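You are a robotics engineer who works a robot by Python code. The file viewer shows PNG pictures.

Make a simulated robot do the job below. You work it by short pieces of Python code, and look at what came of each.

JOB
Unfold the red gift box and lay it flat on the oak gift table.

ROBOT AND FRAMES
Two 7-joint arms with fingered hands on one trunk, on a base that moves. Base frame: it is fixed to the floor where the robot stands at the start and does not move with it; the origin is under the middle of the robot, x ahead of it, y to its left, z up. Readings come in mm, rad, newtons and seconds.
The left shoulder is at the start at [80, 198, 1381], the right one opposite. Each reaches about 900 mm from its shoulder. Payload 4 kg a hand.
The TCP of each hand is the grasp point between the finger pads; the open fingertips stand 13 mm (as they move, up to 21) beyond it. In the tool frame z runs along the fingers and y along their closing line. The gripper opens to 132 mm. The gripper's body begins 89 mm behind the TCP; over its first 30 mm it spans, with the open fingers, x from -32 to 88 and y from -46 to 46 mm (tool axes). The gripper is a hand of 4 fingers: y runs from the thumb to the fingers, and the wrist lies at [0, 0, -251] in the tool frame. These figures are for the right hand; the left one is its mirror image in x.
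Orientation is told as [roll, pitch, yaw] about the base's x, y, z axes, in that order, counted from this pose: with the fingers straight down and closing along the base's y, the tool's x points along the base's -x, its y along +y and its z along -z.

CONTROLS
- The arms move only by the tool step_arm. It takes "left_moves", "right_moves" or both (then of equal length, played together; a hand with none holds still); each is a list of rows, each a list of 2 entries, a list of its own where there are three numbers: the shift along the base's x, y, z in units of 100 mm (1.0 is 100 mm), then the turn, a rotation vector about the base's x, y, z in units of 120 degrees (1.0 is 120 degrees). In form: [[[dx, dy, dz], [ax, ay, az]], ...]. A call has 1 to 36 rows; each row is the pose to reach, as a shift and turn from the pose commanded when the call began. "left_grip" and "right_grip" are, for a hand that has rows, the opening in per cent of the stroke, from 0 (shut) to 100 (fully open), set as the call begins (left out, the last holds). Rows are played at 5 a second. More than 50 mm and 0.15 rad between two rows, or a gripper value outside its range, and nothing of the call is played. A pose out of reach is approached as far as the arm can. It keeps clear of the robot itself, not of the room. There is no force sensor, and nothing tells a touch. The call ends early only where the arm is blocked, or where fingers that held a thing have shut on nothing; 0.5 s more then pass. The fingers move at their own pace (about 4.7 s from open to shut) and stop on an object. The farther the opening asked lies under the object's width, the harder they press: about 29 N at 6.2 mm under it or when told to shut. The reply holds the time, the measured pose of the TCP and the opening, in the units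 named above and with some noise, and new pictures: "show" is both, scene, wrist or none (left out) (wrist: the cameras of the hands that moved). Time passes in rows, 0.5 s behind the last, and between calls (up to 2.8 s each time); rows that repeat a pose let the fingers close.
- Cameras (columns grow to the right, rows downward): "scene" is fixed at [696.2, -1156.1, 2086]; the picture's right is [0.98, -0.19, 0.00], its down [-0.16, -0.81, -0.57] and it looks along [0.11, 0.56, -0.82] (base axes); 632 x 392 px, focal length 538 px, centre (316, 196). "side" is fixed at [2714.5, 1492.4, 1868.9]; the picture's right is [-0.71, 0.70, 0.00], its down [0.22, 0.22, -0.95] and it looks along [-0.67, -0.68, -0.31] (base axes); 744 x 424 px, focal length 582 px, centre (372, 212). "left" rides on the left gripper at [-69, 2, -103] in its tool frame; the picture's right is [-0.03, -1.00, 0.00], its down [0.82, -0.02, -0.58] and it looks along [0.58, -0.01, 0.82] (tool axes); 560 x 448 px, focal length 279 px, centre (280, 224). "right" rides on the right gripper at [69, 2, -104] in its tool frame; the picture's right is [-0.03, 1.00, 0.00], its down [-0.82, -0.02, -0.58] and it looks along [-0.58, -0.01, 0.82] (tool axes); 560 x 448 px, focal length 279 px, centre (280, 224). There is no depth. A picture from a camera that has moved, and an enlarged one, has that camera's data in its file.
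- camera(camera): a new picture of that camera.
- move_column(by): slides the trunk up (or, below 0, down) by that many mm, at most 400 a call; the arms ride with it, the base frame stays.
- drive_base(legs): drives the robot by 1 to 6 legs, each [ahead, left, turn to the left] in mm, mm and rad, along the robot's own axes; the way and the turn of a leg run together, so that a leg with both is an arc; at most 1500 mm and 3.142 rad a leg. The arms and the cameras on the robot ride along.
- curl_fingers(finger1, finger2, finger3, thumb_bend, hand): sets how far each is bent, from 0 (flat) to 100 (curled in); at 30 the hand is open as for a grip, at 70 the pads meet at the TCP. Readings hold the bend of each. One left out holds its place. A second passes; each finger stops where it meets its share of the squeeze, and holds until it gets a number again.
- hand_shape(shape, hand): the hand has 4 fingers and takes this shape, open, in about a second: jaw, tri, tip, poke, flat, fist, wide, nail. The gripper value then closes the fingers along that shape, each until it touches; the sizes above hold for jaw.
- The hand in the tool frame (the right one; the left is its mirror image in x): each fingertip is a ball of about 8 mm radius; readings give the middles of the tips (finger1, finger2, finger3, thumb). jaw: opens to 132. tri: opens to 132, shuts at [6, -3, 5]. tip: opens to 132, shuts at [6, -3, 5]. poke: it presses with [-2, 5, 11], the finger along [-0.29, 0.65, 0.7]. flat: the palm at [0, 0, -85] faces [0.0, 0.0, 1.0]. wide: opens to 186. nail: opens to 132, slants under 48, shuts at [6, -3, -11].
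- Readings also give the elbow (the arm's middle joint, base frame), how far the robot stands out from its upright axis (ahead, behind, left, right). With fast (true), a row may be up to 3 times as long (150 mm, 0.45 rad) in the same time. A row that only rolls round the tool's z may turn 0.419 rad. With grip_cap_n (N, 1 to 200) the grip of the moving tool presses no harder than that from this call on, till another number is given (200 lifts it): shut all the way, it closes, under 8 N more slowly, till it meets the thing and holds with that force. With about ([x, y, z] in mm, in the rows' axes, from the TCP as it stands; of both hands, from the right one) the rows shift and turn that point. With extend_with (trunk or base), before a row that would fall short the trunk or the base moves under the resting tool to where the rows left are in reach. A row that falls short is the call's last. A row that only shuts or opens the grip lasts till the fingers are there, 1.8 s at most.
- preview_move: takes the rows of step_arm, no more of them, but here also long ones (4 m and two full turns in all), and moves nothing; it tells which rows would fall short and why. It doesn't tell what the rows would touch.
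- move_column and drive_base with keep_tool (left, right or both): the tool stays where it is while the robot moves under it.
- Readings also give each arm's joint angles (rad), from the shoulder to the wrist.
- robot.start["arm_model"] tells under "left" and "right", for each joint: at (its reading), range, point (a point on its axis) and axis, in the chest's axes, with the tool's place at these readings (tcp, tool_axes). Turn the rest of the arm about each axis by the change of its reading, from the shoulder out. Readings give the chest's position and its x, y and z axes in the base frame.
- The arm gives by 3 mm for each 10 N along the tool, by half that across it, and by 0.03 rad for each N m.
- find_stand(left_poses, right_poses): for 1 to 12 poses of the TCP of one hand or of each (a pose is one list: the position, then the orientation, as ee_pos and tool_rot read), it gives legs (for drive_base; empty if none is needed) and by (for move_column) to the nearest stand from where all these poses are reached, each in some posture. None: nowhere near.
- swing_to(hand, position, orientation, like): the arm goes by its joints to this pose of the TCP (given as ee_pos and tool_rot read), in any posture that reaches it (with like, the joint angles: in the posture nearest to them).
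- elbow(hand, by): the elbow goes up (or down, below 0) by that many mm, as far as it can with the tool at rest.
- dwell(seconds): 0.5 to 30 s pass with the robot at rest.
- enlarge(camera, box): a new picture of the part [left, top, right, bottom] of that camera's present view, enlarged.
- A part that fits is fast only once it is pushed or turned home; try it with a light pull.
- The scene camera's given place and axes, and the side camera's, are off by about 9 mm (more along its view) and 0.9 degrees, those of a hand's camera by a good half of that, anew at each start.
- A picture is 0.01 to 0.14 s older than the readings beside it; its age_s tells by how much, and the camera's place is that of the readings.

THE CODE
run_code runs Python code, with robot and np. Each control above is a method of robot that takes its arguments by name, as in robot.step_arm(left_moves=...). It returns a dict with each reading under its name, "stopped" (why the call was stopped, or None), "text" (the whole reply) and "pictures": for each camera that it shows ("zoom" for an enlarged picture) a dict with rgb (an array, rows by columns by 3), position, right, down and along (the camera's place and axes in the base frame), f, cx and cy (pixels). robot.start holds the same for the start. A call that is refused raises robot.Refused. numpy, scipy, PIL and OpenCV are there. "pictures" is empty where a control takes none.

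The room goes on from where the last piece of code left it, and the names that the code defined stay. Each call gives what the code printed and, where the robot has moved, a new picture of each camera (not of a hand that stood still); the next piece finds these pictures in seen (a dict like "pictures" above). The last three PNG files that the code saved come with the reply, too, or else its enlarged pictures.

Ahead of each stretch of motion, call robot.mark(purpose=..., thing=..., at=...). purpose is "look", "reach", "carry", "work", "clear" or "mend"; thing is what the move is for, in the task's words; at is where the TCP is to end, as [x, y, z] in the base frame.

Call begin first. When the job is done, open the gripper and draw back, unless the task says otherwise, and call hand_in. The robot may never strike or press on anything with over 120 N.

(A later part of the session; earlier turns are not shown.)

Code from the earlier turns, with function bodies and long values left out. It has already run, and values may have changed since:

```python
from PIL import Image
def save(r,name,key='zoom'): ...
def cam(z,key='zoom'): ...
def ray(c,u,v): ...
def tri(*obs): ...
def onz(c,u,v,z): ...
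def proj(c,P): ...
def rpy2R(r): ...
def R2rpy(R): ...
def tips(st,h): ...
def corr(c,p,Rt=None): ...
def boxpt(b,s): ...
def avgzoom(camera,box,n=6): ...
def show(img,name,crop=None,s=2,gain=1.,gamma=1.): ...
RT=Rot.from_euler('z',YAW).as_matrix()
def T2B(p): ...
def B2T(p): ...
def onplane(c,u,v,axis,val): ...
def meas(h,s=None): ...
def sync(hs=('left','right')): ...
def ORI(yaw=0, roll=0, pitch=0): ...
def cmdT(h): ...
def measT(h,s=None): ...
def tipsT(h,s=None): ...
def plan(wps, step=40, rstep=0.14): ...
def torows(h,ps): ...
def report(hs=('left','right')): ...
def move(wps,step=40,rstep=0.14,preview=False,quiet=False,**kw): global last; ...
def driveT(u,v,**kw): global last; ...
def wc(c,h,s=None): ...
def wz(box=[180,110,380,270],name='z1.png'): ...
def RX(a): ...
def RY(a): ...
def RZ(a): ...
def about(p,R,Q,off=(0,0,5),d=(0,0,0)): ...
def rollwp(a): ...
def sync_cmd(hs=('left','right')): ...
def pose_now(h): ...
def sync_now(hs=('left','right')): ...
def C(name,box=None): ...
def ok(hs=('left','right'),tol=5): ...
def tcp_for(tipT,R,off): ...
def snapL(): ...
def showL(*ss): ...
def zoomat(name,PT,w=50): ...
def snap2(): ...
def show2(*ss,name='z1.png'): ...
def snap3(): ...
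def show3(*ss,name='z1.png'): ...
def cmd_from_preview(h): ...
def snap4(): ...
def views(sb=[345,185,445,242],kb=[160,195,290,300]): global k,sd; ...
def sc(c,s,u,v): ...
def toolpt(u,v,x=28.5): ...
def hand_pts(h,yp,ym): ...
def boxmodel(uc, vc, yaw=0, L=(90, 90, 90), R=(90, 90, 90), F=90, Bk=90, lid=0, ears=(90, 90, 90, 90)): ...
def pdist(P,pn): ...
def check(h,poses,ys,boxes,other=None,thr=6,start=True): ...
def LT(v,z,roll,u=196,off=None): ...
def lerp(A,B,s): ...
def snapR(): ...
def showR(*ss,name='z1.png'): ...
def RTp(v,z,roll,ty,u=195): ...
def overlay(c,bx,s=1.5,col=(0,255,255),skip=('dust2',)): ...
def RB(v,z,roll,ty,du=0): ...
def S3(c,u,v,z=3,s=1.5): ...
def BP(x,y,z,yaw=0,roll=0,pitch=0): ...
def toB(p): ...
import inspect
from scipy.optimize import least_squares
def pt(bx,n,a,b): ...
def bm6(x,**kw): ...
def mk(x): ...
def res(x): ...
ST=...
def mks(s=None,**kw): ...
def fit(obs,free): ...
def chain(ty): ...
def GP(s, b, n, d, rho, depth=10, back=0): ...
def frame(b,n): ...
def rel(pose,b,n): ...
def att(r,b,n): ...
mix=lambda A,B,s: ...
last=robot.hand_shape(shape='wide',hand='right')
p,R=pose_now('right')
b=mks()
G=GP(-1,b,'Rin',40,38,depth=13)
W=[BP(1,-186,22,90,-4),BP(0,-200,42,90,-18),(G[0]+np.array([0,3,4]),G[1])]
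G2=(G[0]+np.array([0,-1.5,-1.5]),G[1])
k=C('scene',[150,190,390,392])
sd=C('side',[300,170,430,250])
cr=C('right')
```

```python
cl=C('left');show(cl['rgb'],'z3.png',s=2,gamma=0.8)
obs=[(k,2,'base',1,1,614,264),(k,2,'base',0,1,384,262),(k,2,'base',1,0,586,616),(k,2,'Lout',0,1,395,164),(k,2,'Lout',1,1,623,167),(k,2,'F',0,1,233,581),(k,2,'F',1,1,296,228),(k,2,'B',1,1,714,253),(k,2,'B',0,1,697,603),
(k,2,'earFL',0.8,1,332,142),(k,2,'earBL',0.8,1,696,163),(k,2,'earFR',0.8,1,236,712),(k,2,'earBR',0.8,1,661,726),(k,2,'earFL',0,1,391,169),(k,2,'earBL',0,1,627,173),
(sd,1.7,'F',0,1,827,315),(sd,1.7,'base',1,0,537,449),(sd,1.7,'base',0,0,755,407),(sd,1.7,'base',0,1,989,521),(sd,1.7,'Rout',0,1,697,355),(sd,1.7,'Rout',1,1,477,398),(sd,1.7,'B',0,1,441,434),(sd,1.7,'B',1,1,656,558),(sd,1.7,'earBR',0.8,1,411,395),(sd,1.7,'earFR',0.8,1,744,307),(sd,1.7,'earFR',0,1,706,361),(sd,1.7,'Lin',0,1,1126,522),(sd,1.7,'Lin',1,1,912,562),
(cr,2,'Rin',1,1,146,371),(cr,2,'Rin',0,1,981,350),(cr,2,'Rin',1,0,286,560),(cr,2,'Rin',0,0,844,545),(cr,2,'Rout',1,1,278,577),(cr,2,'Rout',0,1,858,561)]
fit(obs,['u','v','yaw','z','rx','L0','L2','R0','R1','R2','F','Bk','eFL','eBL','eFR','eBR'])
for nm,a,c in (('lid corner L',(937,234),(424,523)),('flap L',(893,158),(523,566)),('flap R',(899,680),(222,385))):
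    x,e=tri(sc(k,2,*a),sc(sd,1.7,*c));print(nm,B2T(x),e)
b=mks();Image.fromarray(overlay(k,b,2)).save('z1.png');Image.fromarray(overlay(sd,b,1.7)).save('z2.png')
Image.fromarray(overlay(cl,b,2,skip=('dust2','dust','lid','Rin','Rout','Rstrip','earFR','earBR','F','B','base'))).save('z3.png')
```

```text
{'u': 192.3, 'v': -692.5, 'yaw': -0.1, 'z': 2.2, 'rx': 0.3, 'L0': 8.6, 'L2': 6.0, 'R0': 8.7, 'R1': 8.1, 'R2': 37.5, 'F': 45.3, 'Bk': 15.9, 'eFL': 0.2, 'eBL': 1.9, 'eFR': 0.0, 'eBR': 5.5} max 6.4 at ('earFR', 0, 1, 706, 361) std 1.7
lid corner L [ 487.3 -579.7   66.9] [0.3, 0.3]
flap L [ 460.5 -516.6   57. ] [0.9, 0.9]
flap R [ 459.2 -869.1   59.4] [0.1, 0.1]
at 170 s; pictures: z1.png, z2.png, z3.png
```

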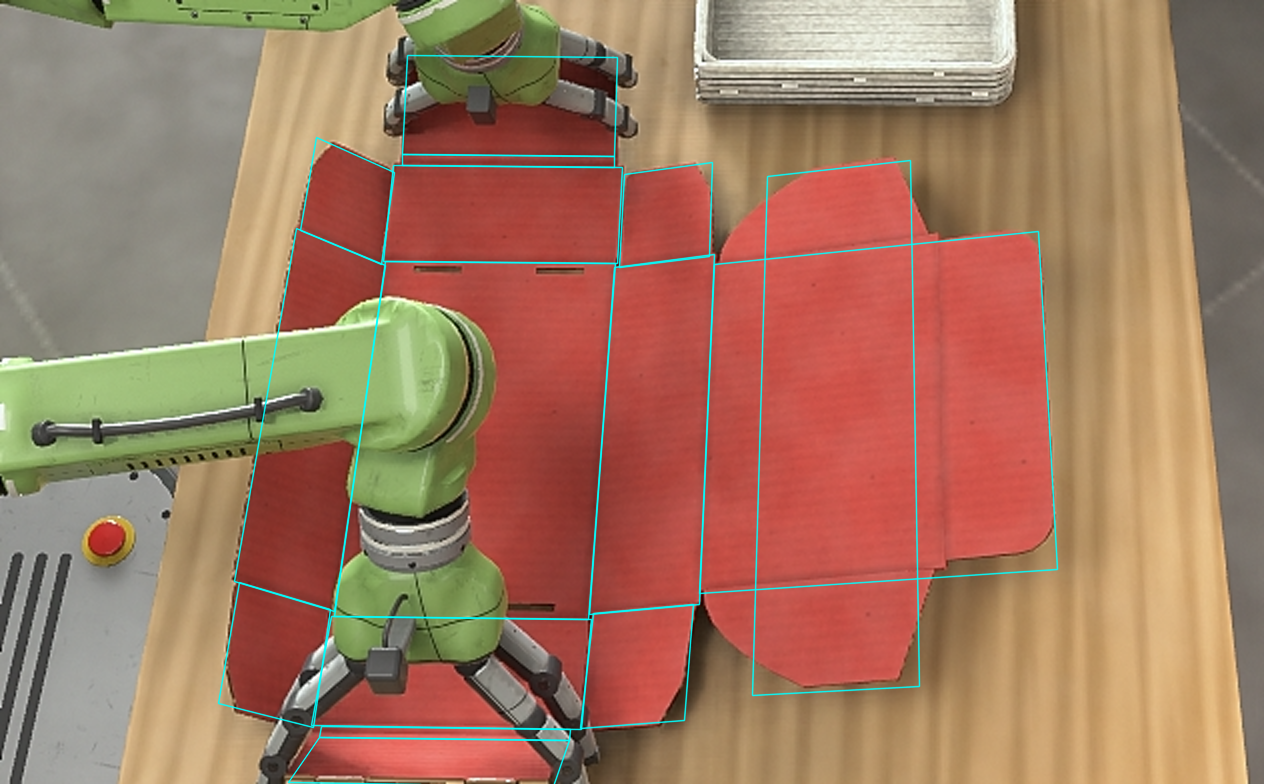

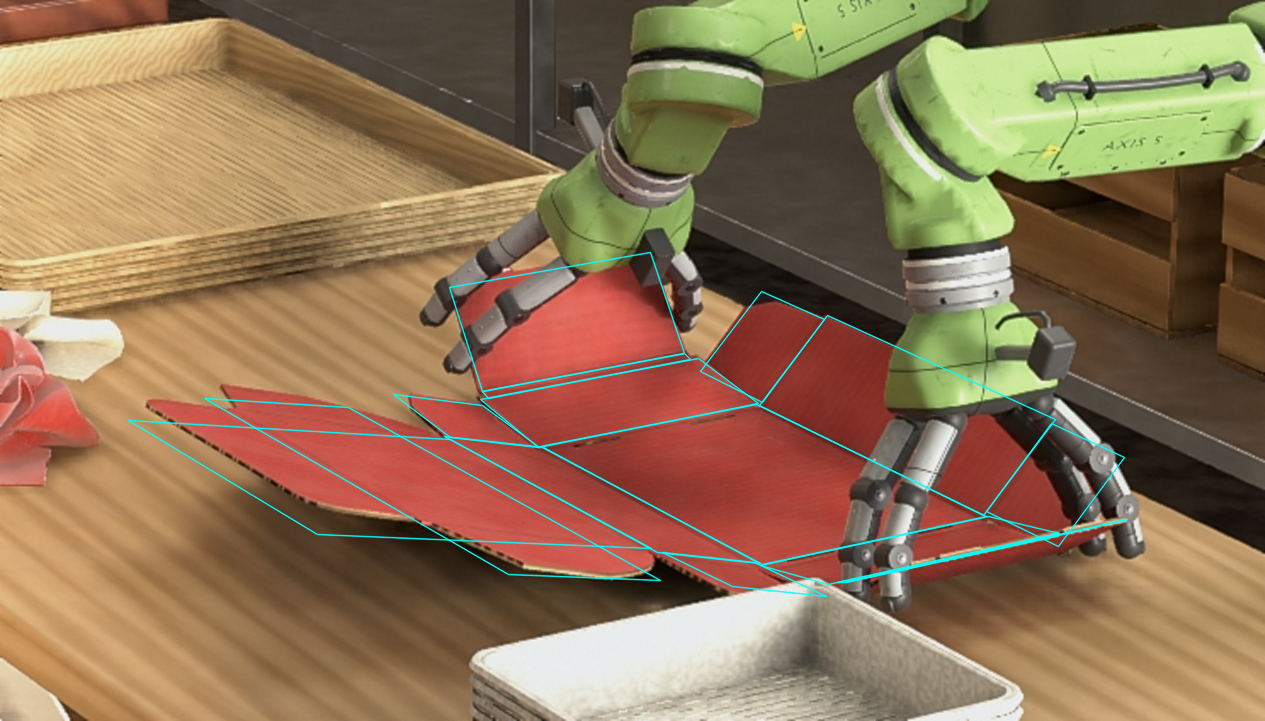

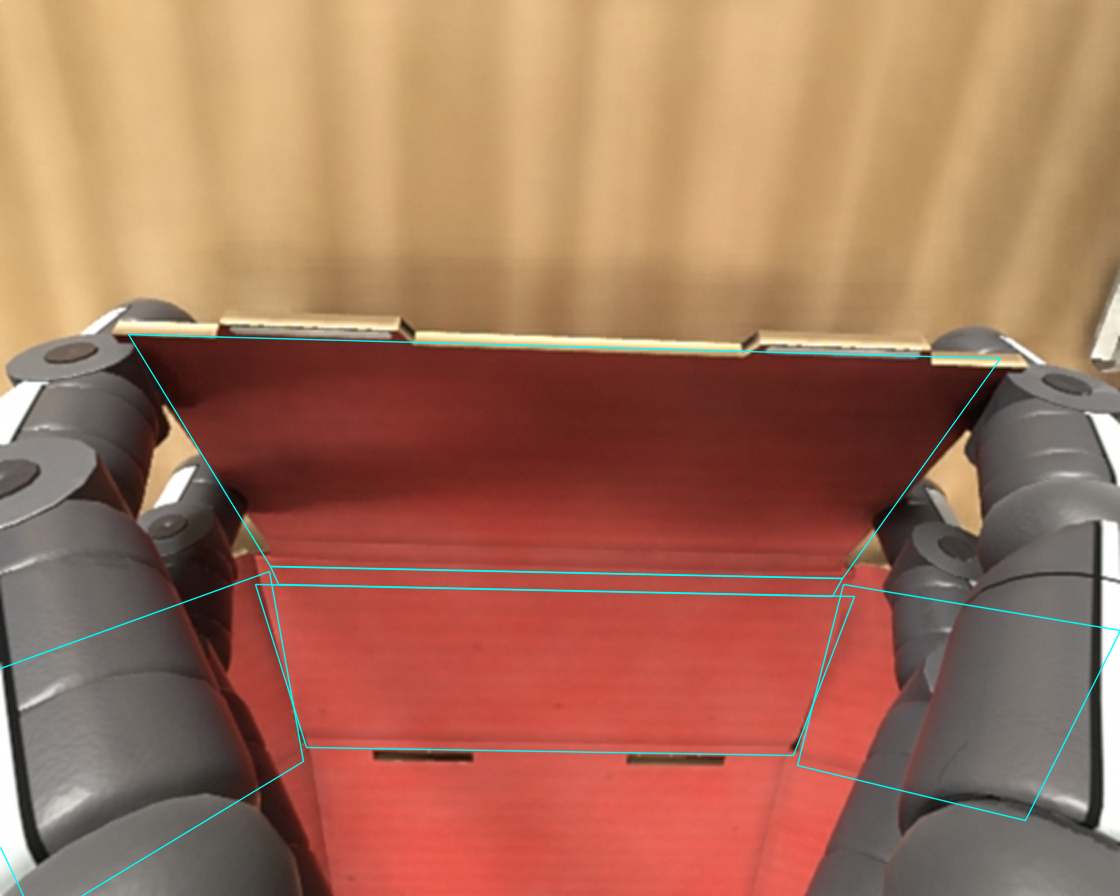

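```python
S0=dict(ST,u=192,v=-690.3,yaw=0,z=0,rx=0,ry=0,L0=10,L1=10,L2=10,R0=10.5,R1=20,R2=21,lid=1.5);b=mks(S0)
rL=rel(cmdT('left'),b,'Lin');rR=rel(cmdT('right'),b,'Rin');print(rL[0],rR[0])
def sym(S,a,b1,b2,**kw): return dict(S,L0=a,R0=a,L1=b1,R1=b1,L2=b2,R2=b2,**kw)
SA=sym(S0,24,3,3,z=1);SB=sym(S0,43,-10,-30,z=2)
SS=[mix(S0,SA,s) for s in (.25,.5,.75,1)]+[mix(SA,SB,s) for s in np.linspace(0,1,8)[1:]]
WL=[att(rL,mks(s),'Lin') for s in SS];WR=[att(rR,mks(s),'Rin') for s in SS]
def strip(b,*ns): return {n:p for n,p in b.items() if n not in ns}
check('left',WL,(82,82),[strip(mks(s),'Lin') for s in SS],thr=5,other=('right',WR[0],(82,82)))
check('right',WR,(82,82),[strip(mks(s),'Rin') for s in SS],thr=5)
r=move({'left':WL,'right':WR},preview=True)
assert r['text'].startswith('every row')
robot.mark(purpose='work',thing='red gift box',at=T2B(WR[-1][0]).tolist())
move({'left':WL,'right':WR});ok()
b=mks(SB)
k=C('scene',[150,190,390,392]);show(k['rgb'],'z1.png',s=2)
sd=C('side',[335,185,430,242]);show(sd['rgb'],'z2.png',s=2);Image.fromarray(overlay(sd,b,2)).save('z3.png')
```

```text
[ -3.6  38.1 -14.3] [-0.  37.8 11.9]
 seg 0 [ 188. -452.   28.] 
 seg 1 [ 188. -453.   32.] 
 seg 2 [ 188. -454.   37.] 
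 seg 3 [ 188. -456.   41.] 
 seg 4 [ 188. -457.   42.] 
 seg 5 [ 188. -459.   42.] 
 seg 6 [ 188. -460.   43.] 
 seg 7 [ 188. -462.   43.] 
 seg 8 [ 188. -465.   43.] 
 seg 9 [ 188. -468.   43.] 
 seg 10 [ 188. -471.   43.] 
 seg 0 [ 192. -923.   41.] 
 seg 1 [ 192. -924.   42.] 
 seg 2 [ 192. -924.   43.] 
 seg 3 [ 192. -923.   43.] 
 seg 4 [ 192. -922.   44.] 
 seg 5 [ 192. -921.   44.] 
 seg 6 [ 192. -919.   45.] 
 seg 7 [ 192. -917.   45.] 
 seg 8 [ 192. -915.   46.] 
 seg 9 [ 192. -912.   46.] 
 seg 10 [ 192. -910.   46.] 
11 rows every row is in reach
left fingertips at the last pose, as now bent (base frame): [[564.0, -316.0, 863.0], [555.0, -350.0, 870.0], [714.0, -384.0, 871.0], [719.0, -348.0, 863.0]]
right fingertips at the last pose, as now bent (base frame): [[462.0, -777.0, 867.0], [470.0, -743.0, 872.0], [630.0, -777.0, 873.0], [622.0, -813.0, 865.0]]
STOPPED stopped in row 11 (right hand): the held thing left the tool; the commanded pose is now the measured one
left T [ 192.5 -472.    43.9] err [ 4.1 -1.4  0.4] roterr deg [-0.3  0.3  0.1] open 150.4 bend [25.0, 24.0, 24.0, 17.0] q [0.131, 0.351, 0.339, 0.981, 2.635, 2.096, -0.822]
   tips [[112.1, -455.1, 40.1], [112.5, -489.4, 47.8], [273.6, -489.7, 47.3], [272.5, -453.6, 38.7]]
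right T [ 192.2 -908.6   47.3] err [0.2 1.  1.4] roterr deg [-0.   0.2 -0.1] open 62.5 bend [54.0, 54.0, 54.0, 44.0] q [0.15, 0.237, 0.661, 0.705, 2.663, 1.998, -0.803]
   tips [[158.2, -925.7, 37.6], [158.9, -889.8, 44.2], [225.6, -889.4, 42.9], [235.1, -926.2, 36.4]]
Traceback (most recent call last):
  File "code106", line 13, in <module>
    move({'left':WL,'right':WR});ok()
                                 ~~^^
  File "code24", line 4, in ok
    if last['stopped'] or np.linalg.norm(measT(h)[0]-cmdT(h)[0])>tol: raise RuntimeError('off track '+h)
                                                                      ^^^^^^^^^^^^^^^^^^^^^^^^^^^^^^^^^^
RuntimeError: off track left
at 173 s; pictures: scene, right, left, side
```

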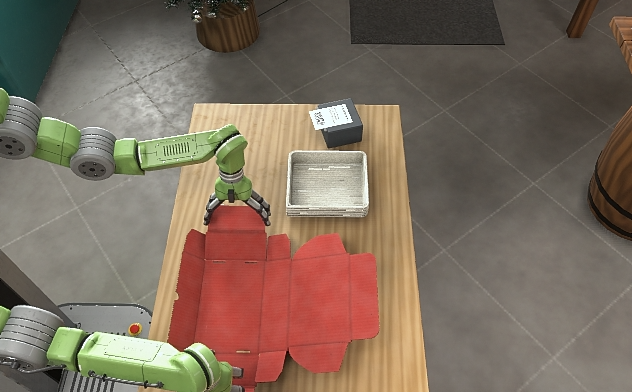

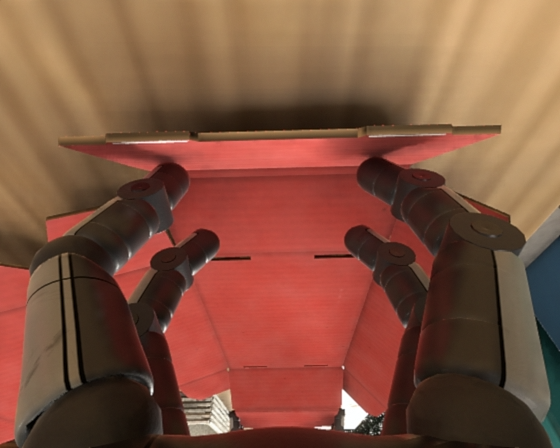

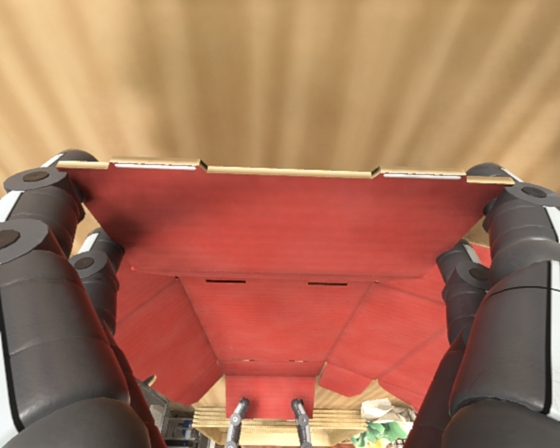

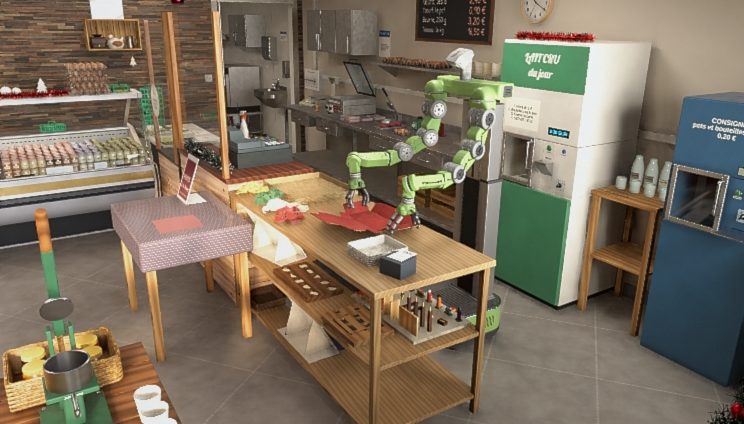

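```python
k=C('scene',[150,190,390,392]);show(k['rgb'],'z1.png',s=2)
sd=C('side',[335,185,430,242]);show(sd['rgb'],'z2.png',s=2)
cr=C('right');show(cr['rgb'],'z3.png',s=2)
cl=C('left')
print(last['text'])
for h in ('left','right'): print(B2T(pose_now(h)[0]),cmdT(h)[0])
```

```text
time_s: 173.4
left_ee_pos: [639.4, -350.0, 867.5]
left_tool_rot: [0.006, 0.209, 1.36]
left_opening: 150.4
left_shape: wide
left_bend: [25.0, 24.0, 24.0, 17.0]
left_fingertips: [[-17.5, 80.4, 0.6], [17.7, 80.1, 0.2], [18.2, -81.0, -0.1], [-18.9, -80.0, 0.8]]
left_joint angles: [0.131, 0.351, 0.339, 0.981, 2.635, 2.096, -0.822]
left_elbow: [339.3, -273.1, 1119.8]
right_ee_pos: [546.8, -776.7, 870.9]
right_tool_rot: [0.004, -0.183, 1.356]
right_opening: 62.5
right_shape: wide
right_bend: [54.0, 54.0, 54.0, 44.0]
right_fingertips: [[18.6, 34.0, 6.5], [-17.9, 33.3, 6.6], [-18.1, -33.4, 7.7], [19.2, -42.9, 7.3]]
right_joint angles: [0.15, 0.237, 0.661, 0.705, 2.663, 1.998, -0.803]
right_elbow: [249.0, -713.0, 1144.8]
left joints allow a turn about the tool's z of: [2.269, -3.84]
right joints allow a turn about the tool's z of: [3.84, -2.269]
trunk travel left (down, up): [-794.0, 46.0]
robot x, y, heading: [32.6, -436.2, -0.216]
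stands out: [668.0, 275.0, 330.0, 343.0]
chest position: [34.7, -434.2, 1384.0]
chest axes: [[0.977, -0.2134, -0.0031], [0.2134, 0.977, 0.0001], [0.003, -0.0007, 1.0]]
stopped in row 11 (right hand): the held thing left the tool; the commanded pose is now the measured one
[ 191.  -472.5   43.3] [ 192.5 -472.    43.9]
[ 192.4 -909.    46.6] [ 192.2 -908.6   47.3]
at 174 s; pictures: z1.png, z2.png, z3.png
```

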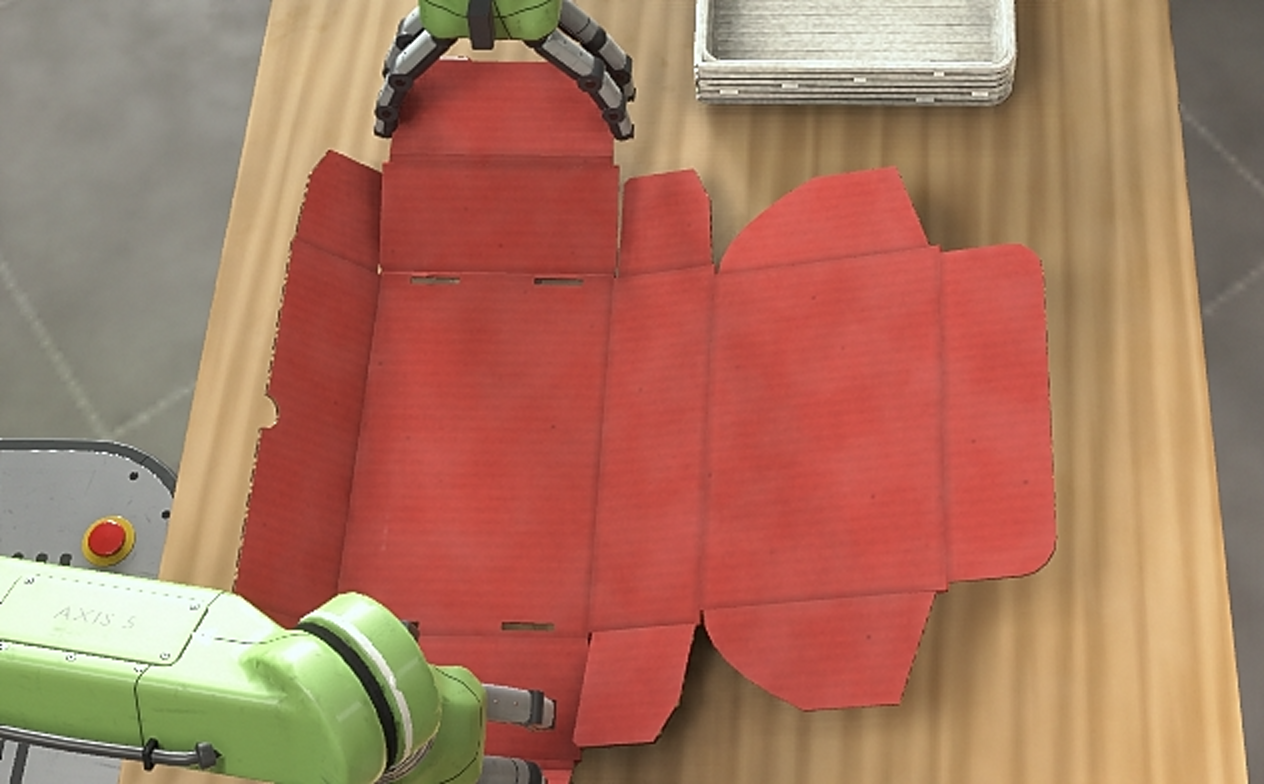

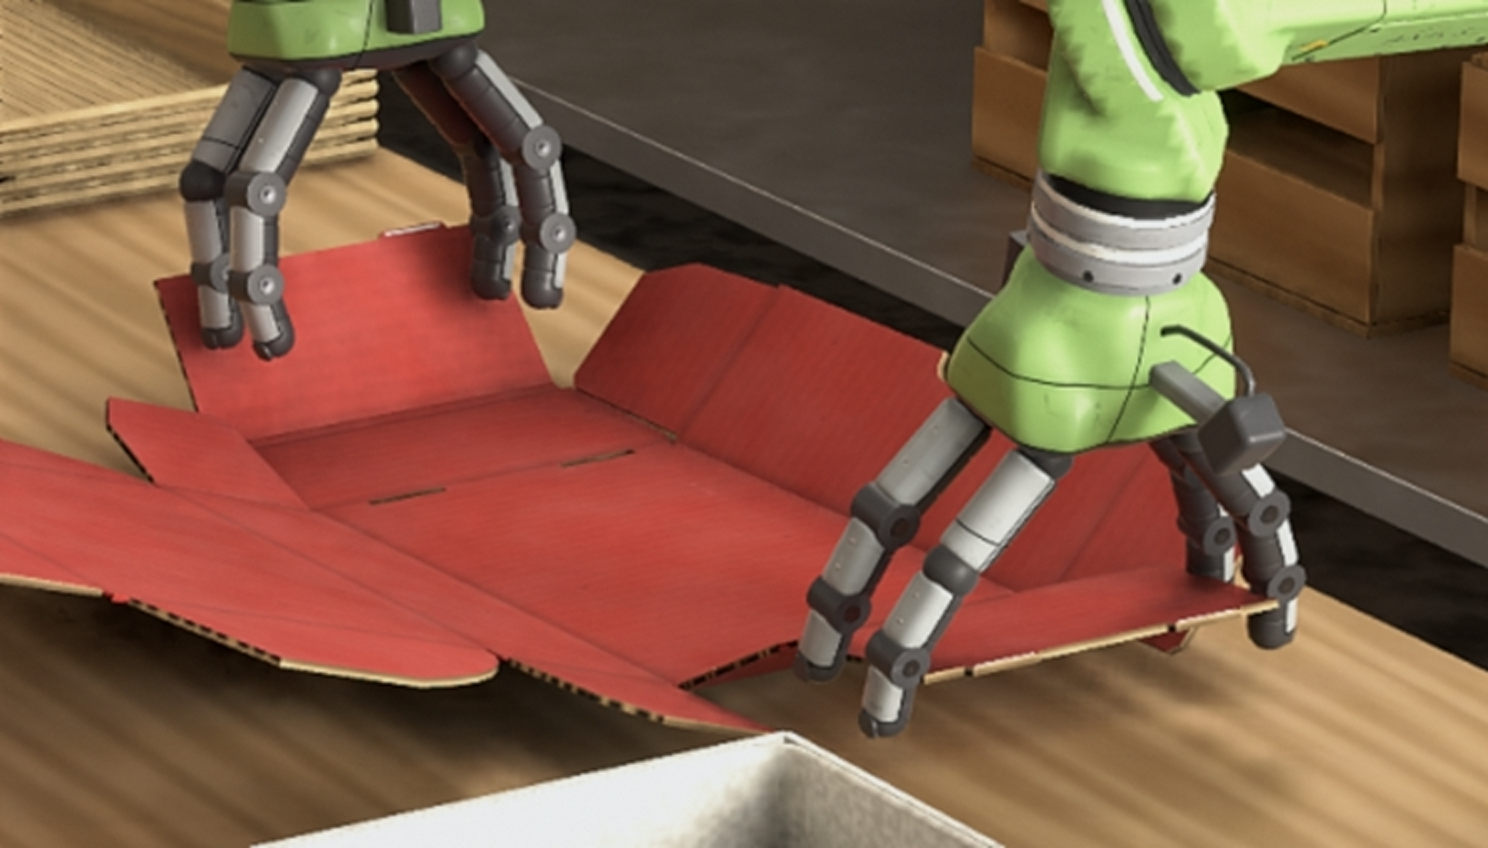

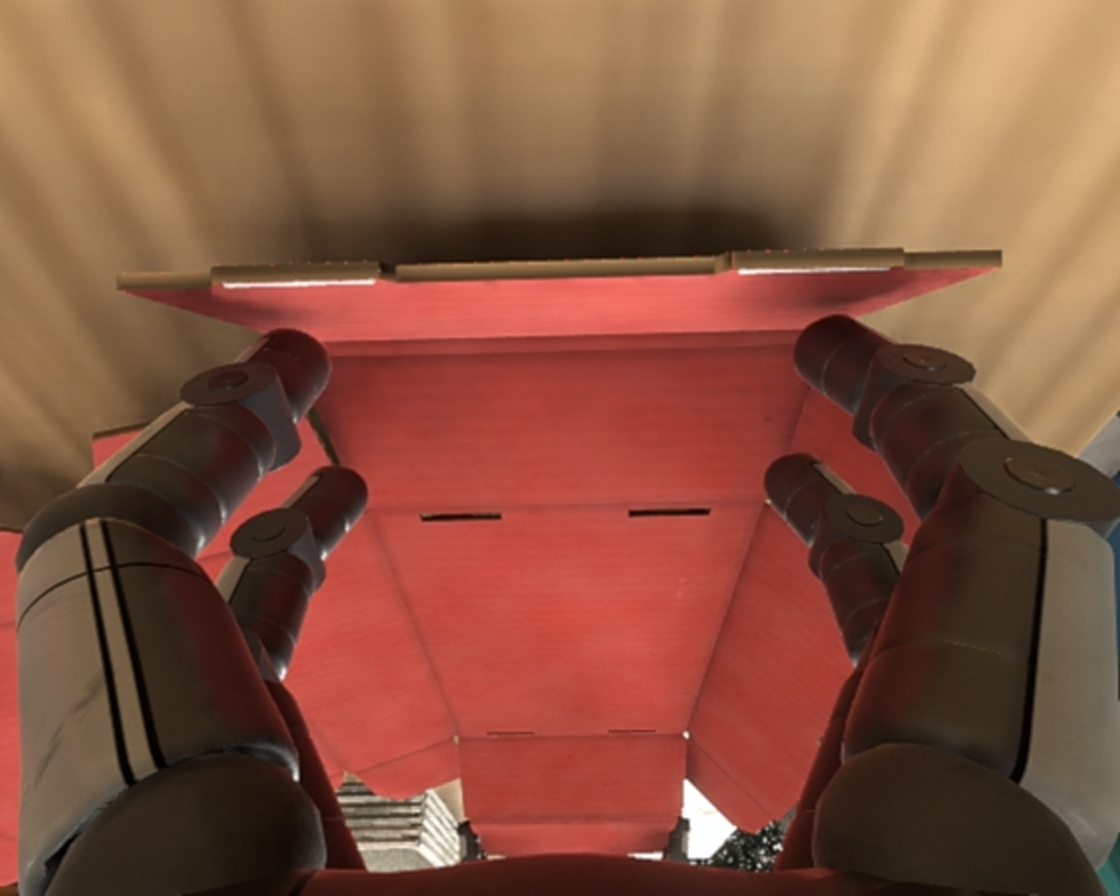

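```python
def edge3(c,a,b_,w,s=2):
    # two image points w mm apart, on a line parallel to u: their 3D places (table frame)
    p,d1=ray(c,a[0]/s,a[1]/s);_,d2=ray(c,b_[0]/s,b_[1]/s);p=B2T(p);d1=d1@RT;d2=d2@RT
    f=least_squares(lambda t:np.r_[abs((d2*t[1]-d1*t[0])[0])-w,(d2*t[1]-d1*t[0])[1:]],[120,120]);return p+d1*f.x[0],p+d2*f.x[1]
def totool(h,P):
    p,R=pose_now(h);return (T2B(P)-p)@R
E=edge3(cl,(115,329),(1024,362),148);Bq=edge3(cl,(262,540),(852,556),148)
print('left edge',np.round(E,1),totool('left',np.array(E)).round(1));print('left B',np.round(Bq,1),totool('left',np.array(Bq)).round(1))
E0=edge3(cr,(146,369),(981,348),148);B0=edge3(cr,(286,560),(844,545),148)
print('right, earlier',totool('right',np.array(E0)).round(1),totool('right',np.array(B0)).round(1))
print('right now edge',np.round(edge3(cr,(118,283),(1001,260),148),1))
show(cl['rgb'],'z1.png',s=2,gamma=0.8)
z=C('side',[378,216,408,238]);show(z['rgb'],'z2.png',s=1.5,gamma=0.8)
```

```text
left edge [[ 120.3 -437.9   56.7]
 [ 268.3 -439.2   57.6]] [[-31.1  70.8 -19.9]
 [-29.7 -77.2 -21. ]]
left B [[ 119.1 -502.8   54.1]
 [ 267.1 -503.2   54.7]] [[ 31.9  71.9  -4.1]
 [ 32.4 -76.1  -5.1]]
right, earlier [[ 26.7 -72.9 -14.6]
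 [ 26.8  75.1 -14.7]] [[-37.5 -73.6   0.2]
 [-36.7  74.4   0.7]]
right now edge [[ 265.5 -951.6   49.9]
 [ 117.5 -951.2   50.1]]
at 174 s; pictures: z1.png, z2.png
```

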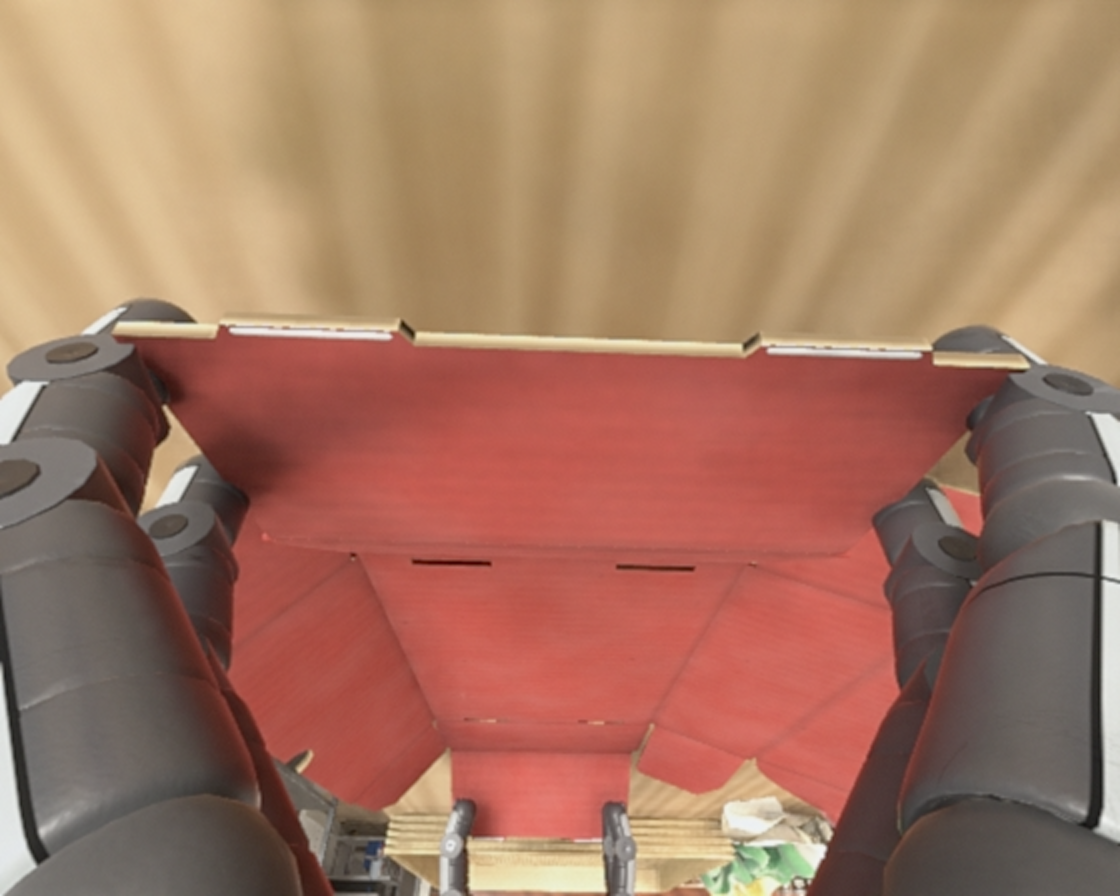

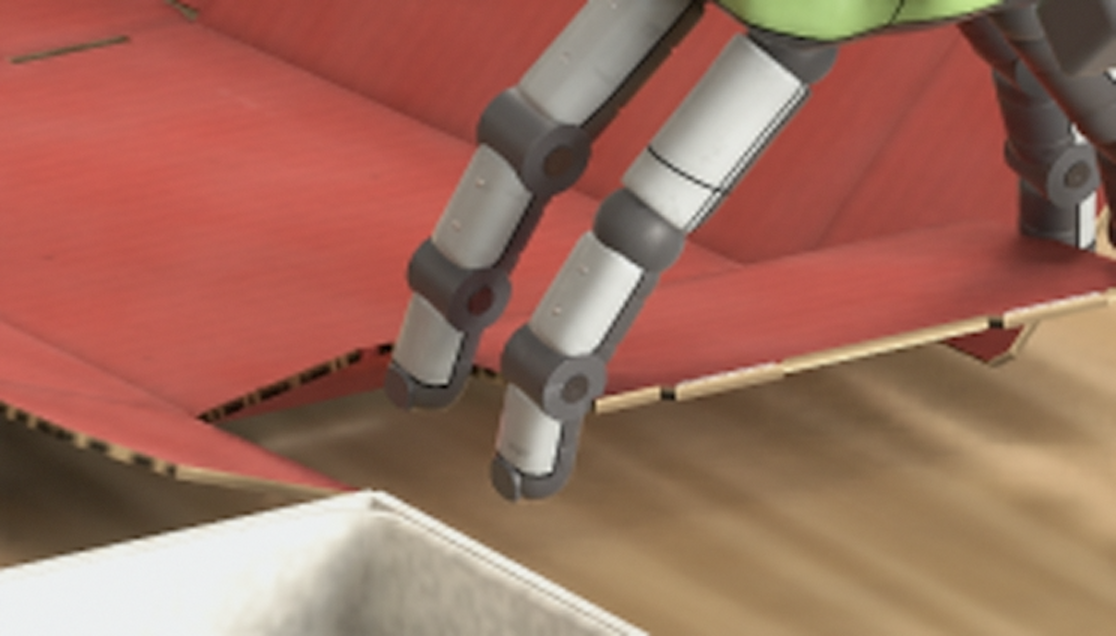

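```python
src=inspect.getsource(boxmodel).replace("(70.6,7.5,70)","(71,7.5,66.5)");exec(src)
obs=[(k,2,'base',1,1,616,274),(k,2,'base',0,1,381,272),(k,2,'base',1,0,588,635),(k,2,'Lout',0,1,383,163),(k,2,'Lout',1,1,619,166),(k,2,'F',1,1,294,238),(k,2,'B',1,1,712,264),(k,2,'B',0,1,696,622),(k,2,'Rout',1,1,580,758),
(sd,2,'F',0,1,780,285),(sd,2,'base',1,0,310,510),(sd,2,'base',0,0,680,442),(sd,2,'Rout',0,1,574,388),(sd,2,'B',0,1,152,481),(sd,2,'B',1,1,500,660),(sd,2,'base',1,1,682,686),(sd,2,'Rin',1,1,156,281),(sd,2,'Lout',1,1,798,642),(sd,2,'Lin',1,1,924,682),(sd,2,'Lin',0,1,1277,603),
(cr,2,'Rin',1,1,118,283),(cr,2,'Rin',0,1,1001,260),(cl,2,'Lin',0,1,115,329),(cl,2,'Lin',1,1,1024,362),(cl,2,'Lin',0,0,262,540),(cl,2,'Lin',1,0,852,556),(cl,2,'base',0,1,354,557),(cl,2,'base',1,1,753,566)]
fit(obs,['u','v','yaw','z','rx','ry','L0','L1','L2','R0','R2','F','Bk'])
b=mks(R0=10.5,R1=20,R2=21)
G=GP(-1,b,'Rin',37,40,depth=16);print(G[0],cmdT('right')[0])
P=GP(-1,b,'Rin',37,40,depth=16,back=22)
W=[lerp(cmdT('right'),P,.5),P];W[0]=(W[0][0]+np.array([0,0,4]),W[0][1])
check('right',W,(70,70),b,thr=5)
robot.mark(purpose='mend',thing='red gift box',at=T2B(G[0]).tolist())
move({'right':W},rstep=0.11,right_grip=100);ok()
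cr=C('right');Image.fromarray(overlay(cr,b,2,skip=('dust2','dust','lid','Lin','Lout','Lstrip','earFL','earBL','earFR','earBR','F','B','base'))).save('z3.png')
sd=C('side',[335,185,430,242]);show(sd['rgb'],'z2.png',s=2)
```

```text
{'u': 192.4, 'v': -702.3, 'yaw': -0.1, 'z': 5.6, 'rx': 2.4, 'ry': -0.2, 'L0': 25.2, 'L1': 1.6, 'L2': -25.2, 'R0': 3.1, 'R2': 35.3, 'F': 48.7, 'Bk': 16.1} max 8.3 at ('Lin', 1, 1, 1024, 362) std 2.4
[ 191.8 -936.7   31.2] [ 192.2 -908.6   47.3]
 seg 0 [ 192. -916.   52.] Mdist-Rin -9, Mmid-Rin 2, Mtip-Rin -9, Pdist-Rin -9, Pmid-Rin 3, Ptip-Rin -9
 seg 1 [ 192. -923.   48.] Mdist-Rin -7, Mtip-Rin -8, Pdist-Rin -6, Ptip-Rin -9
10 rows, t 176.4
right T [ 190.9 -921.7   47.3] err [-1.   0.8 -0.8] roterr deg [-0.2 -0.1 -0. ] open 184.9 bend [4.0, 2.0, 1.0, 0.0] q [-0.239, 0.36, 0.52, 0.536, 1.827, 1.951, -0.353]
   tips [[91.3, -927.9, 67.4], [88.8, -898.9, 44.5], [293.0, -899.3, 46.5], [292.1, -927.0, 69.8]]
at 176 s; pictures: scene, right, side, z3.png, z2.png
```

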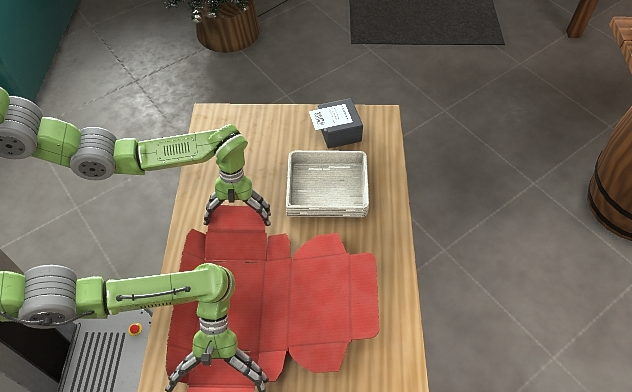

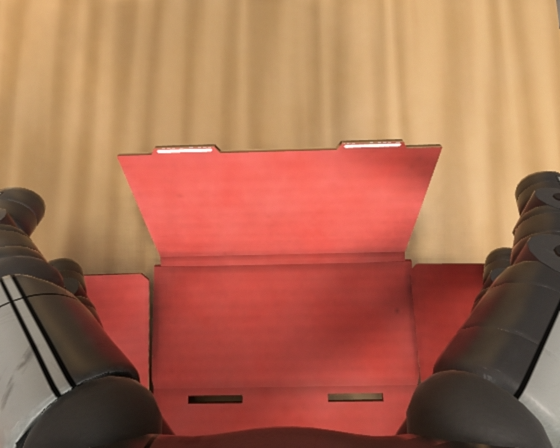

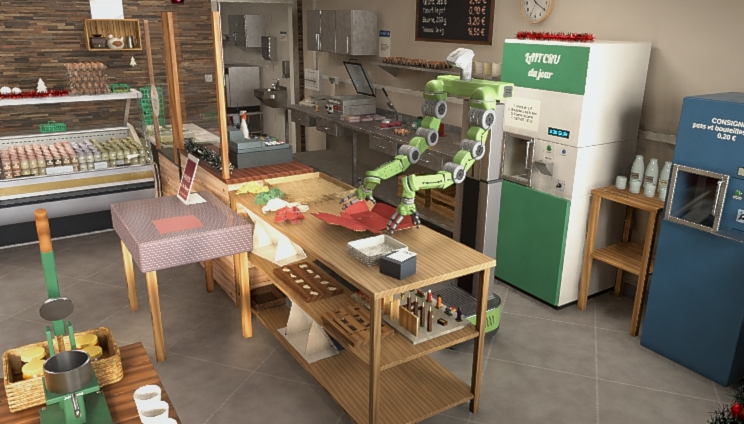

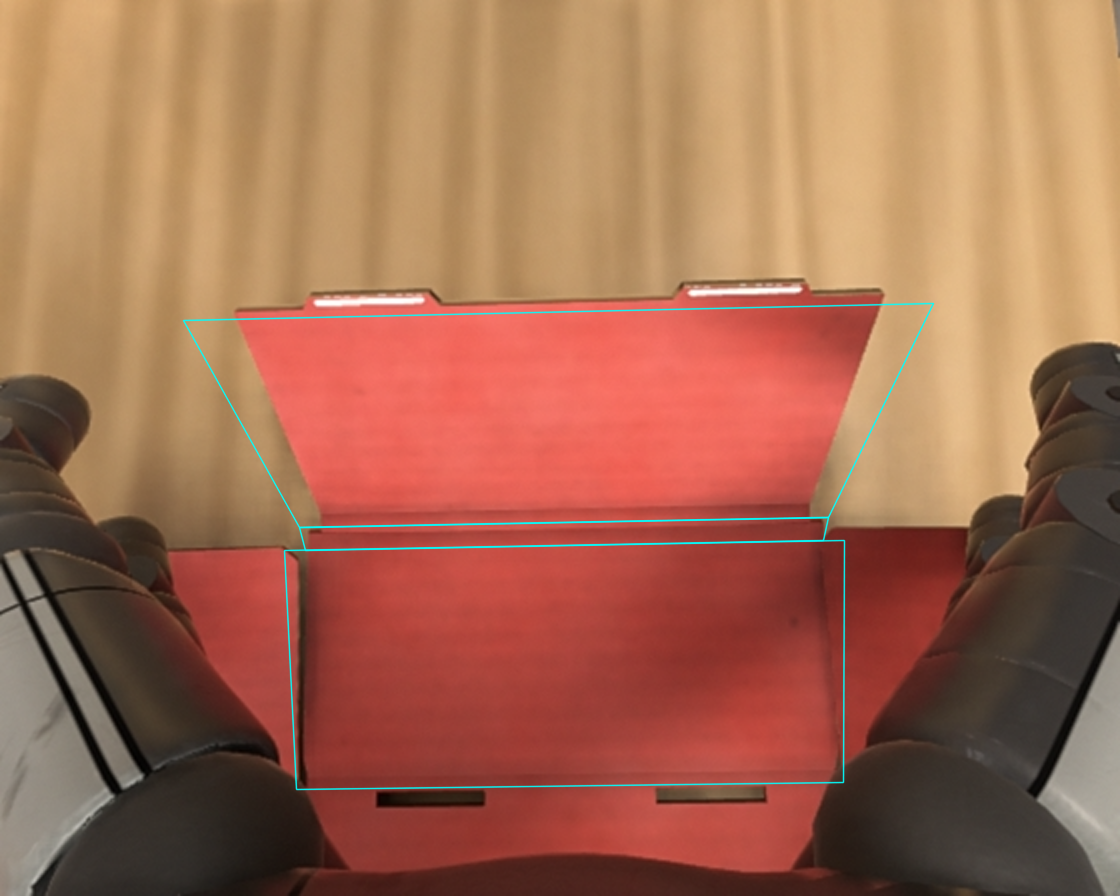

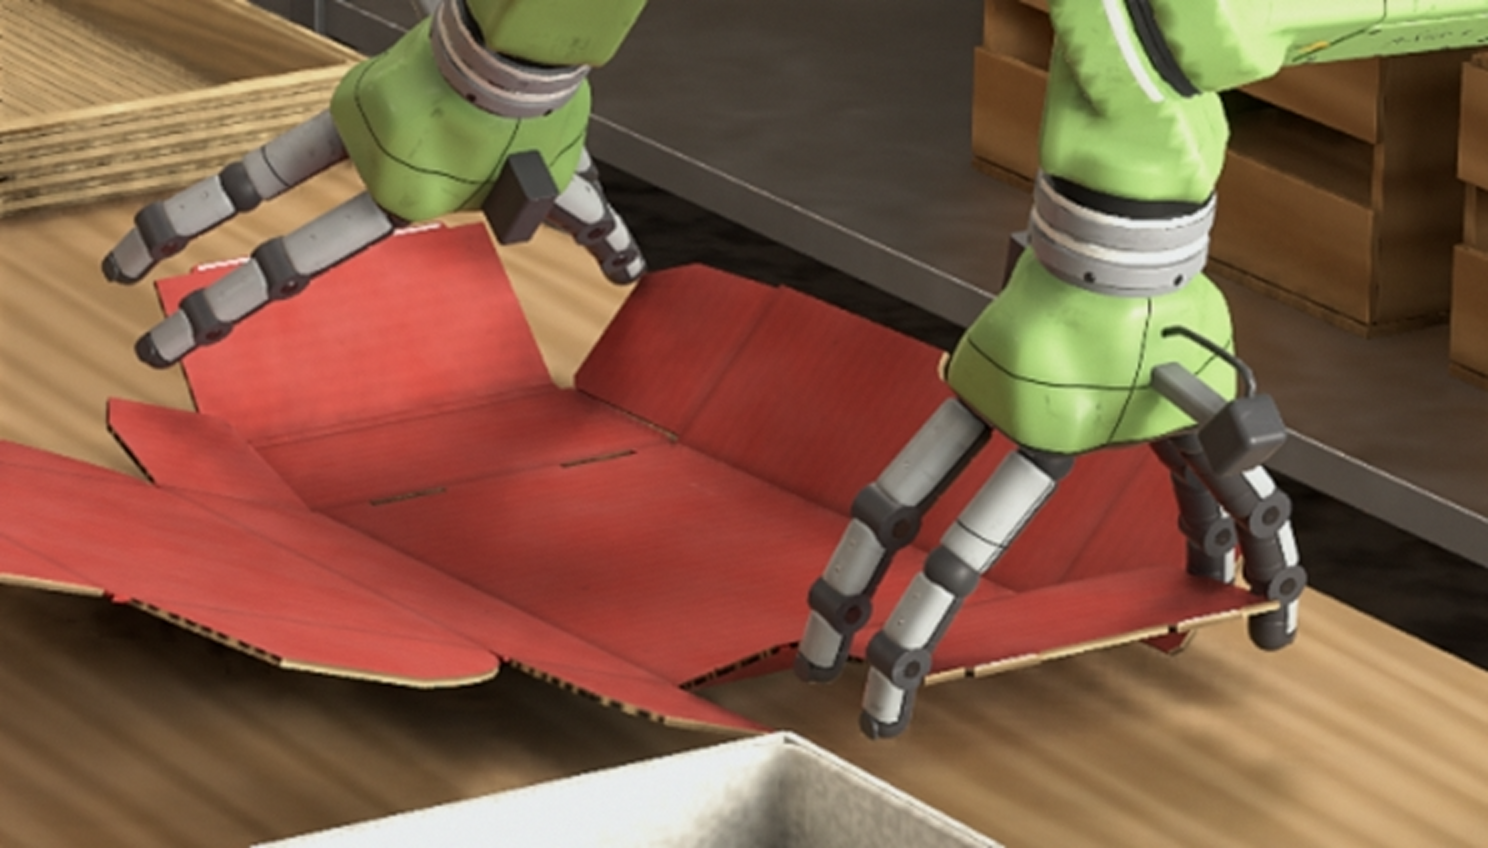

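```python
b=mks();rL=rel(cmdT('left'),b,'Lin');print(rL[0])
S0=dict(ST,eFR=8,eBR=12,R1=17,R2=20)
def tilt(S,phi,**kw): return dict(S,rx=0,yaw=0,ry=phi,z=78.5*np.sin(np.radians(abs(phi))),**kw)
SF=tilt(S0,7.5,u=192,v=-696,L0=14,L1=8,L2=0)
def wallpt(S,side,F,h,y,a):
    # point h up the front (side=-1) or back wall at fold angle F, a off its mid-plane
    f=np.radians(F);p=np.array([side*(78.5+h*np.cos(f)-a*np.sin(f)),y,1.5+h*np.sin(f)+a*np.cos(f)])
    return np.array([S['u'],S['v'],S['z']])+RZ(S['yaw'])@RX(S['rx'])@RY(S['ry'])@p
RF=ORI(90,0,-5);offF=(-18,101,-12)
PF=lambda F,a,h=50:(tcp_for(wallpt(SF,-1,F,h,-142,a),RF,offF),RF)
pr=cmdT('right');A=PF(50,30)
M=lerp(pr,A,.45);M=(np.array([M[0][0],-912,82]),M[1])
WR=[lerp(pr,M,s) for s in (1/3,2/3,1)]+[lerp(M,A,s) for s in (.25,.5,.75,1)]
ss=[0.08,0.2,0.36,0.55,0.74,0.9,1]
SS=[mix(S0,SF,s) for s in ss];WL=[att(rL,mks(s),'Lin') for s in SS]
check('left',WL,(82,82),[strip(mks(s),'Lin') for s in SS],thr=8,other=('right',WR[0],(102,102)))
check('right',WR,(102,102),[mks(s) for s in SS],thr=10)
r=move({'left':WL,'right':WR},preview=True)
print([PF(F,6)[0].round() for F in (48,30,10,-10,-18)])
```

```text
[-0.2 37.6 -7.6]
 seg 0 [ 193. -471.   44.] 
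 seg 1 [ 193. -469.   43.] 
 seg 2 [ 194. -467.   42.] 
 seg 3 [ 194. -464.   41.] 
 seg 4 [ 195. -462.   40.] 
 seg 5 [ 195. -460.   39.] 
 seg 6 [ 196. -459.   39.] 
 seg 0 [ 195. -919.   59.] Pdist-earFR 7, Ptip-earFR 3
 seg 1 [ 199. -916.   71.] 
 seg 2 [ 202. -912.   82.] 
 seg 3 [ 205. -898.   81.] 
 seg 4 [ 208. -884.   80.] 
 seg 5 [ 211. -870.   78.] 
 seg 6 [ 214. -856.   77.] 
7 rows every row is in reach
left fingertips at the last pose, as now bent (base frame): [[572.0, -304.0, 873.0], [564.0, -339.0, 870.0], [720.0, -372.0, 848.0], [727.0, -336.0, 851.0]]
right fingertips at the last pose, as now bent (base frame): [[477.0, -727.0, 903.0], [482.0, -691.0, 904.0], [681.0, -734.0, 923.0], [672.0, -770.0, 924.0]]
[array([ 193., -856.,   63.]), array([ 180., -856.,   54.]), array([ 170., -856.,   40.]), array([ 166., -856.,   23.]), array([ 166., -856.,   16.])]
at 176 s; pictures: scene, side
```

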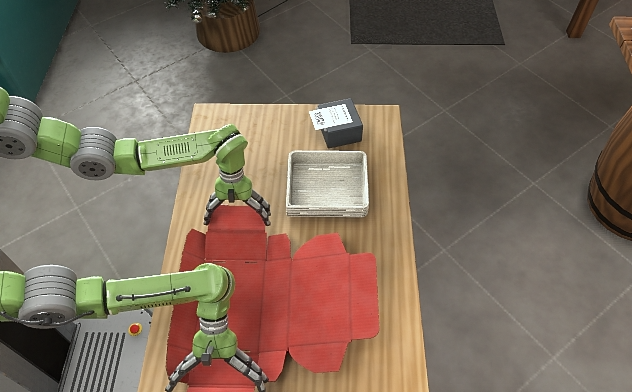

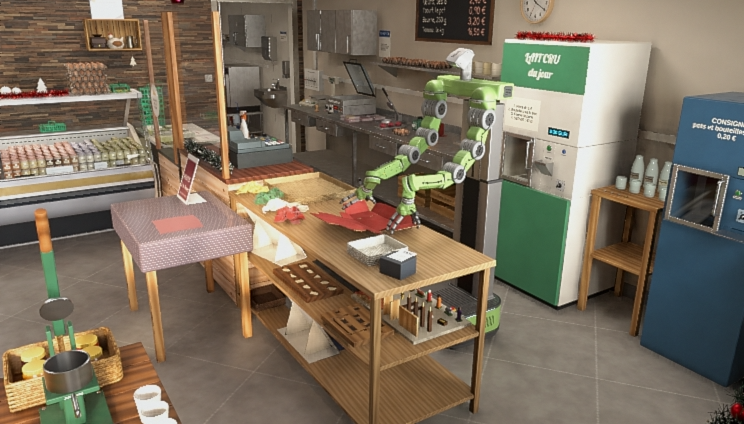

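```python
rL=(np.array([-0.2,37.0,-10.]),rL[1])
M=(np.array([210,-912,86.]),M[1])
WR=[lerp(pr,M,s) for s in (1/3,2/3,1)]+[lerp(M,A,s) for s in (.25,.5,.75,1)]
WL=[att(rL,mks(s),'Lin') for s in SS]
robot.mark(purpose='reach',thing='red gift box',at=T2B(WR[-1][0]).tolist())
move({'left':WL,'right':WR});ok()
b=mks(SF)
k=C('scene',[150,190,390,392]);Image.fromarray(overlay(k,b,2)).save('z1.png')
sd=C('side',[335,185,430,242]);Image.fromarray(overlay(sd,b,2,skip=('dust','dust2','lid'))).save('z2.png')
cr=C('right');show(cr['rgb'],'z3.png',s=2)
```

```text
7 rows, t 178.3
left T [ 196.1 -459.3   35.1] err [ 0.9 -0.2 -1.1] roterr deg [-0.1  0.1 -0.4] open 150.4 bend [25.0, 24.0, 23.0, 17.0] q [0.0, 0.508, 0.283, 0.778, 2.314, 2.11, -0.735]
   tips [[116.7, -441.8, 47.5], [116.5, -476.8, 44.2], [277.1, -477.6, 21.7], [275.5, -440.5, 25.0]]
right T [ 212.5 -856.5   77.1] err [-2.  -0.5 -0.1] roterr deg [ 0.1 -0.1  0.1] open 184.9 bend [4.0, 2.0, 1.0, 0.0] q [-0.049, 0.185, 0.719, 0.815, 2.484, 1.99, -0.611]
   tips [[112.4, -874.7, 79.4], [109.6, -837.8, 80.6], [312.9, -838.6, 100.0], [312.2, -874.8, 99.8]]
at 178 s; pictures: scene, right, left, side, z1.png, z2.png, z3.png
```

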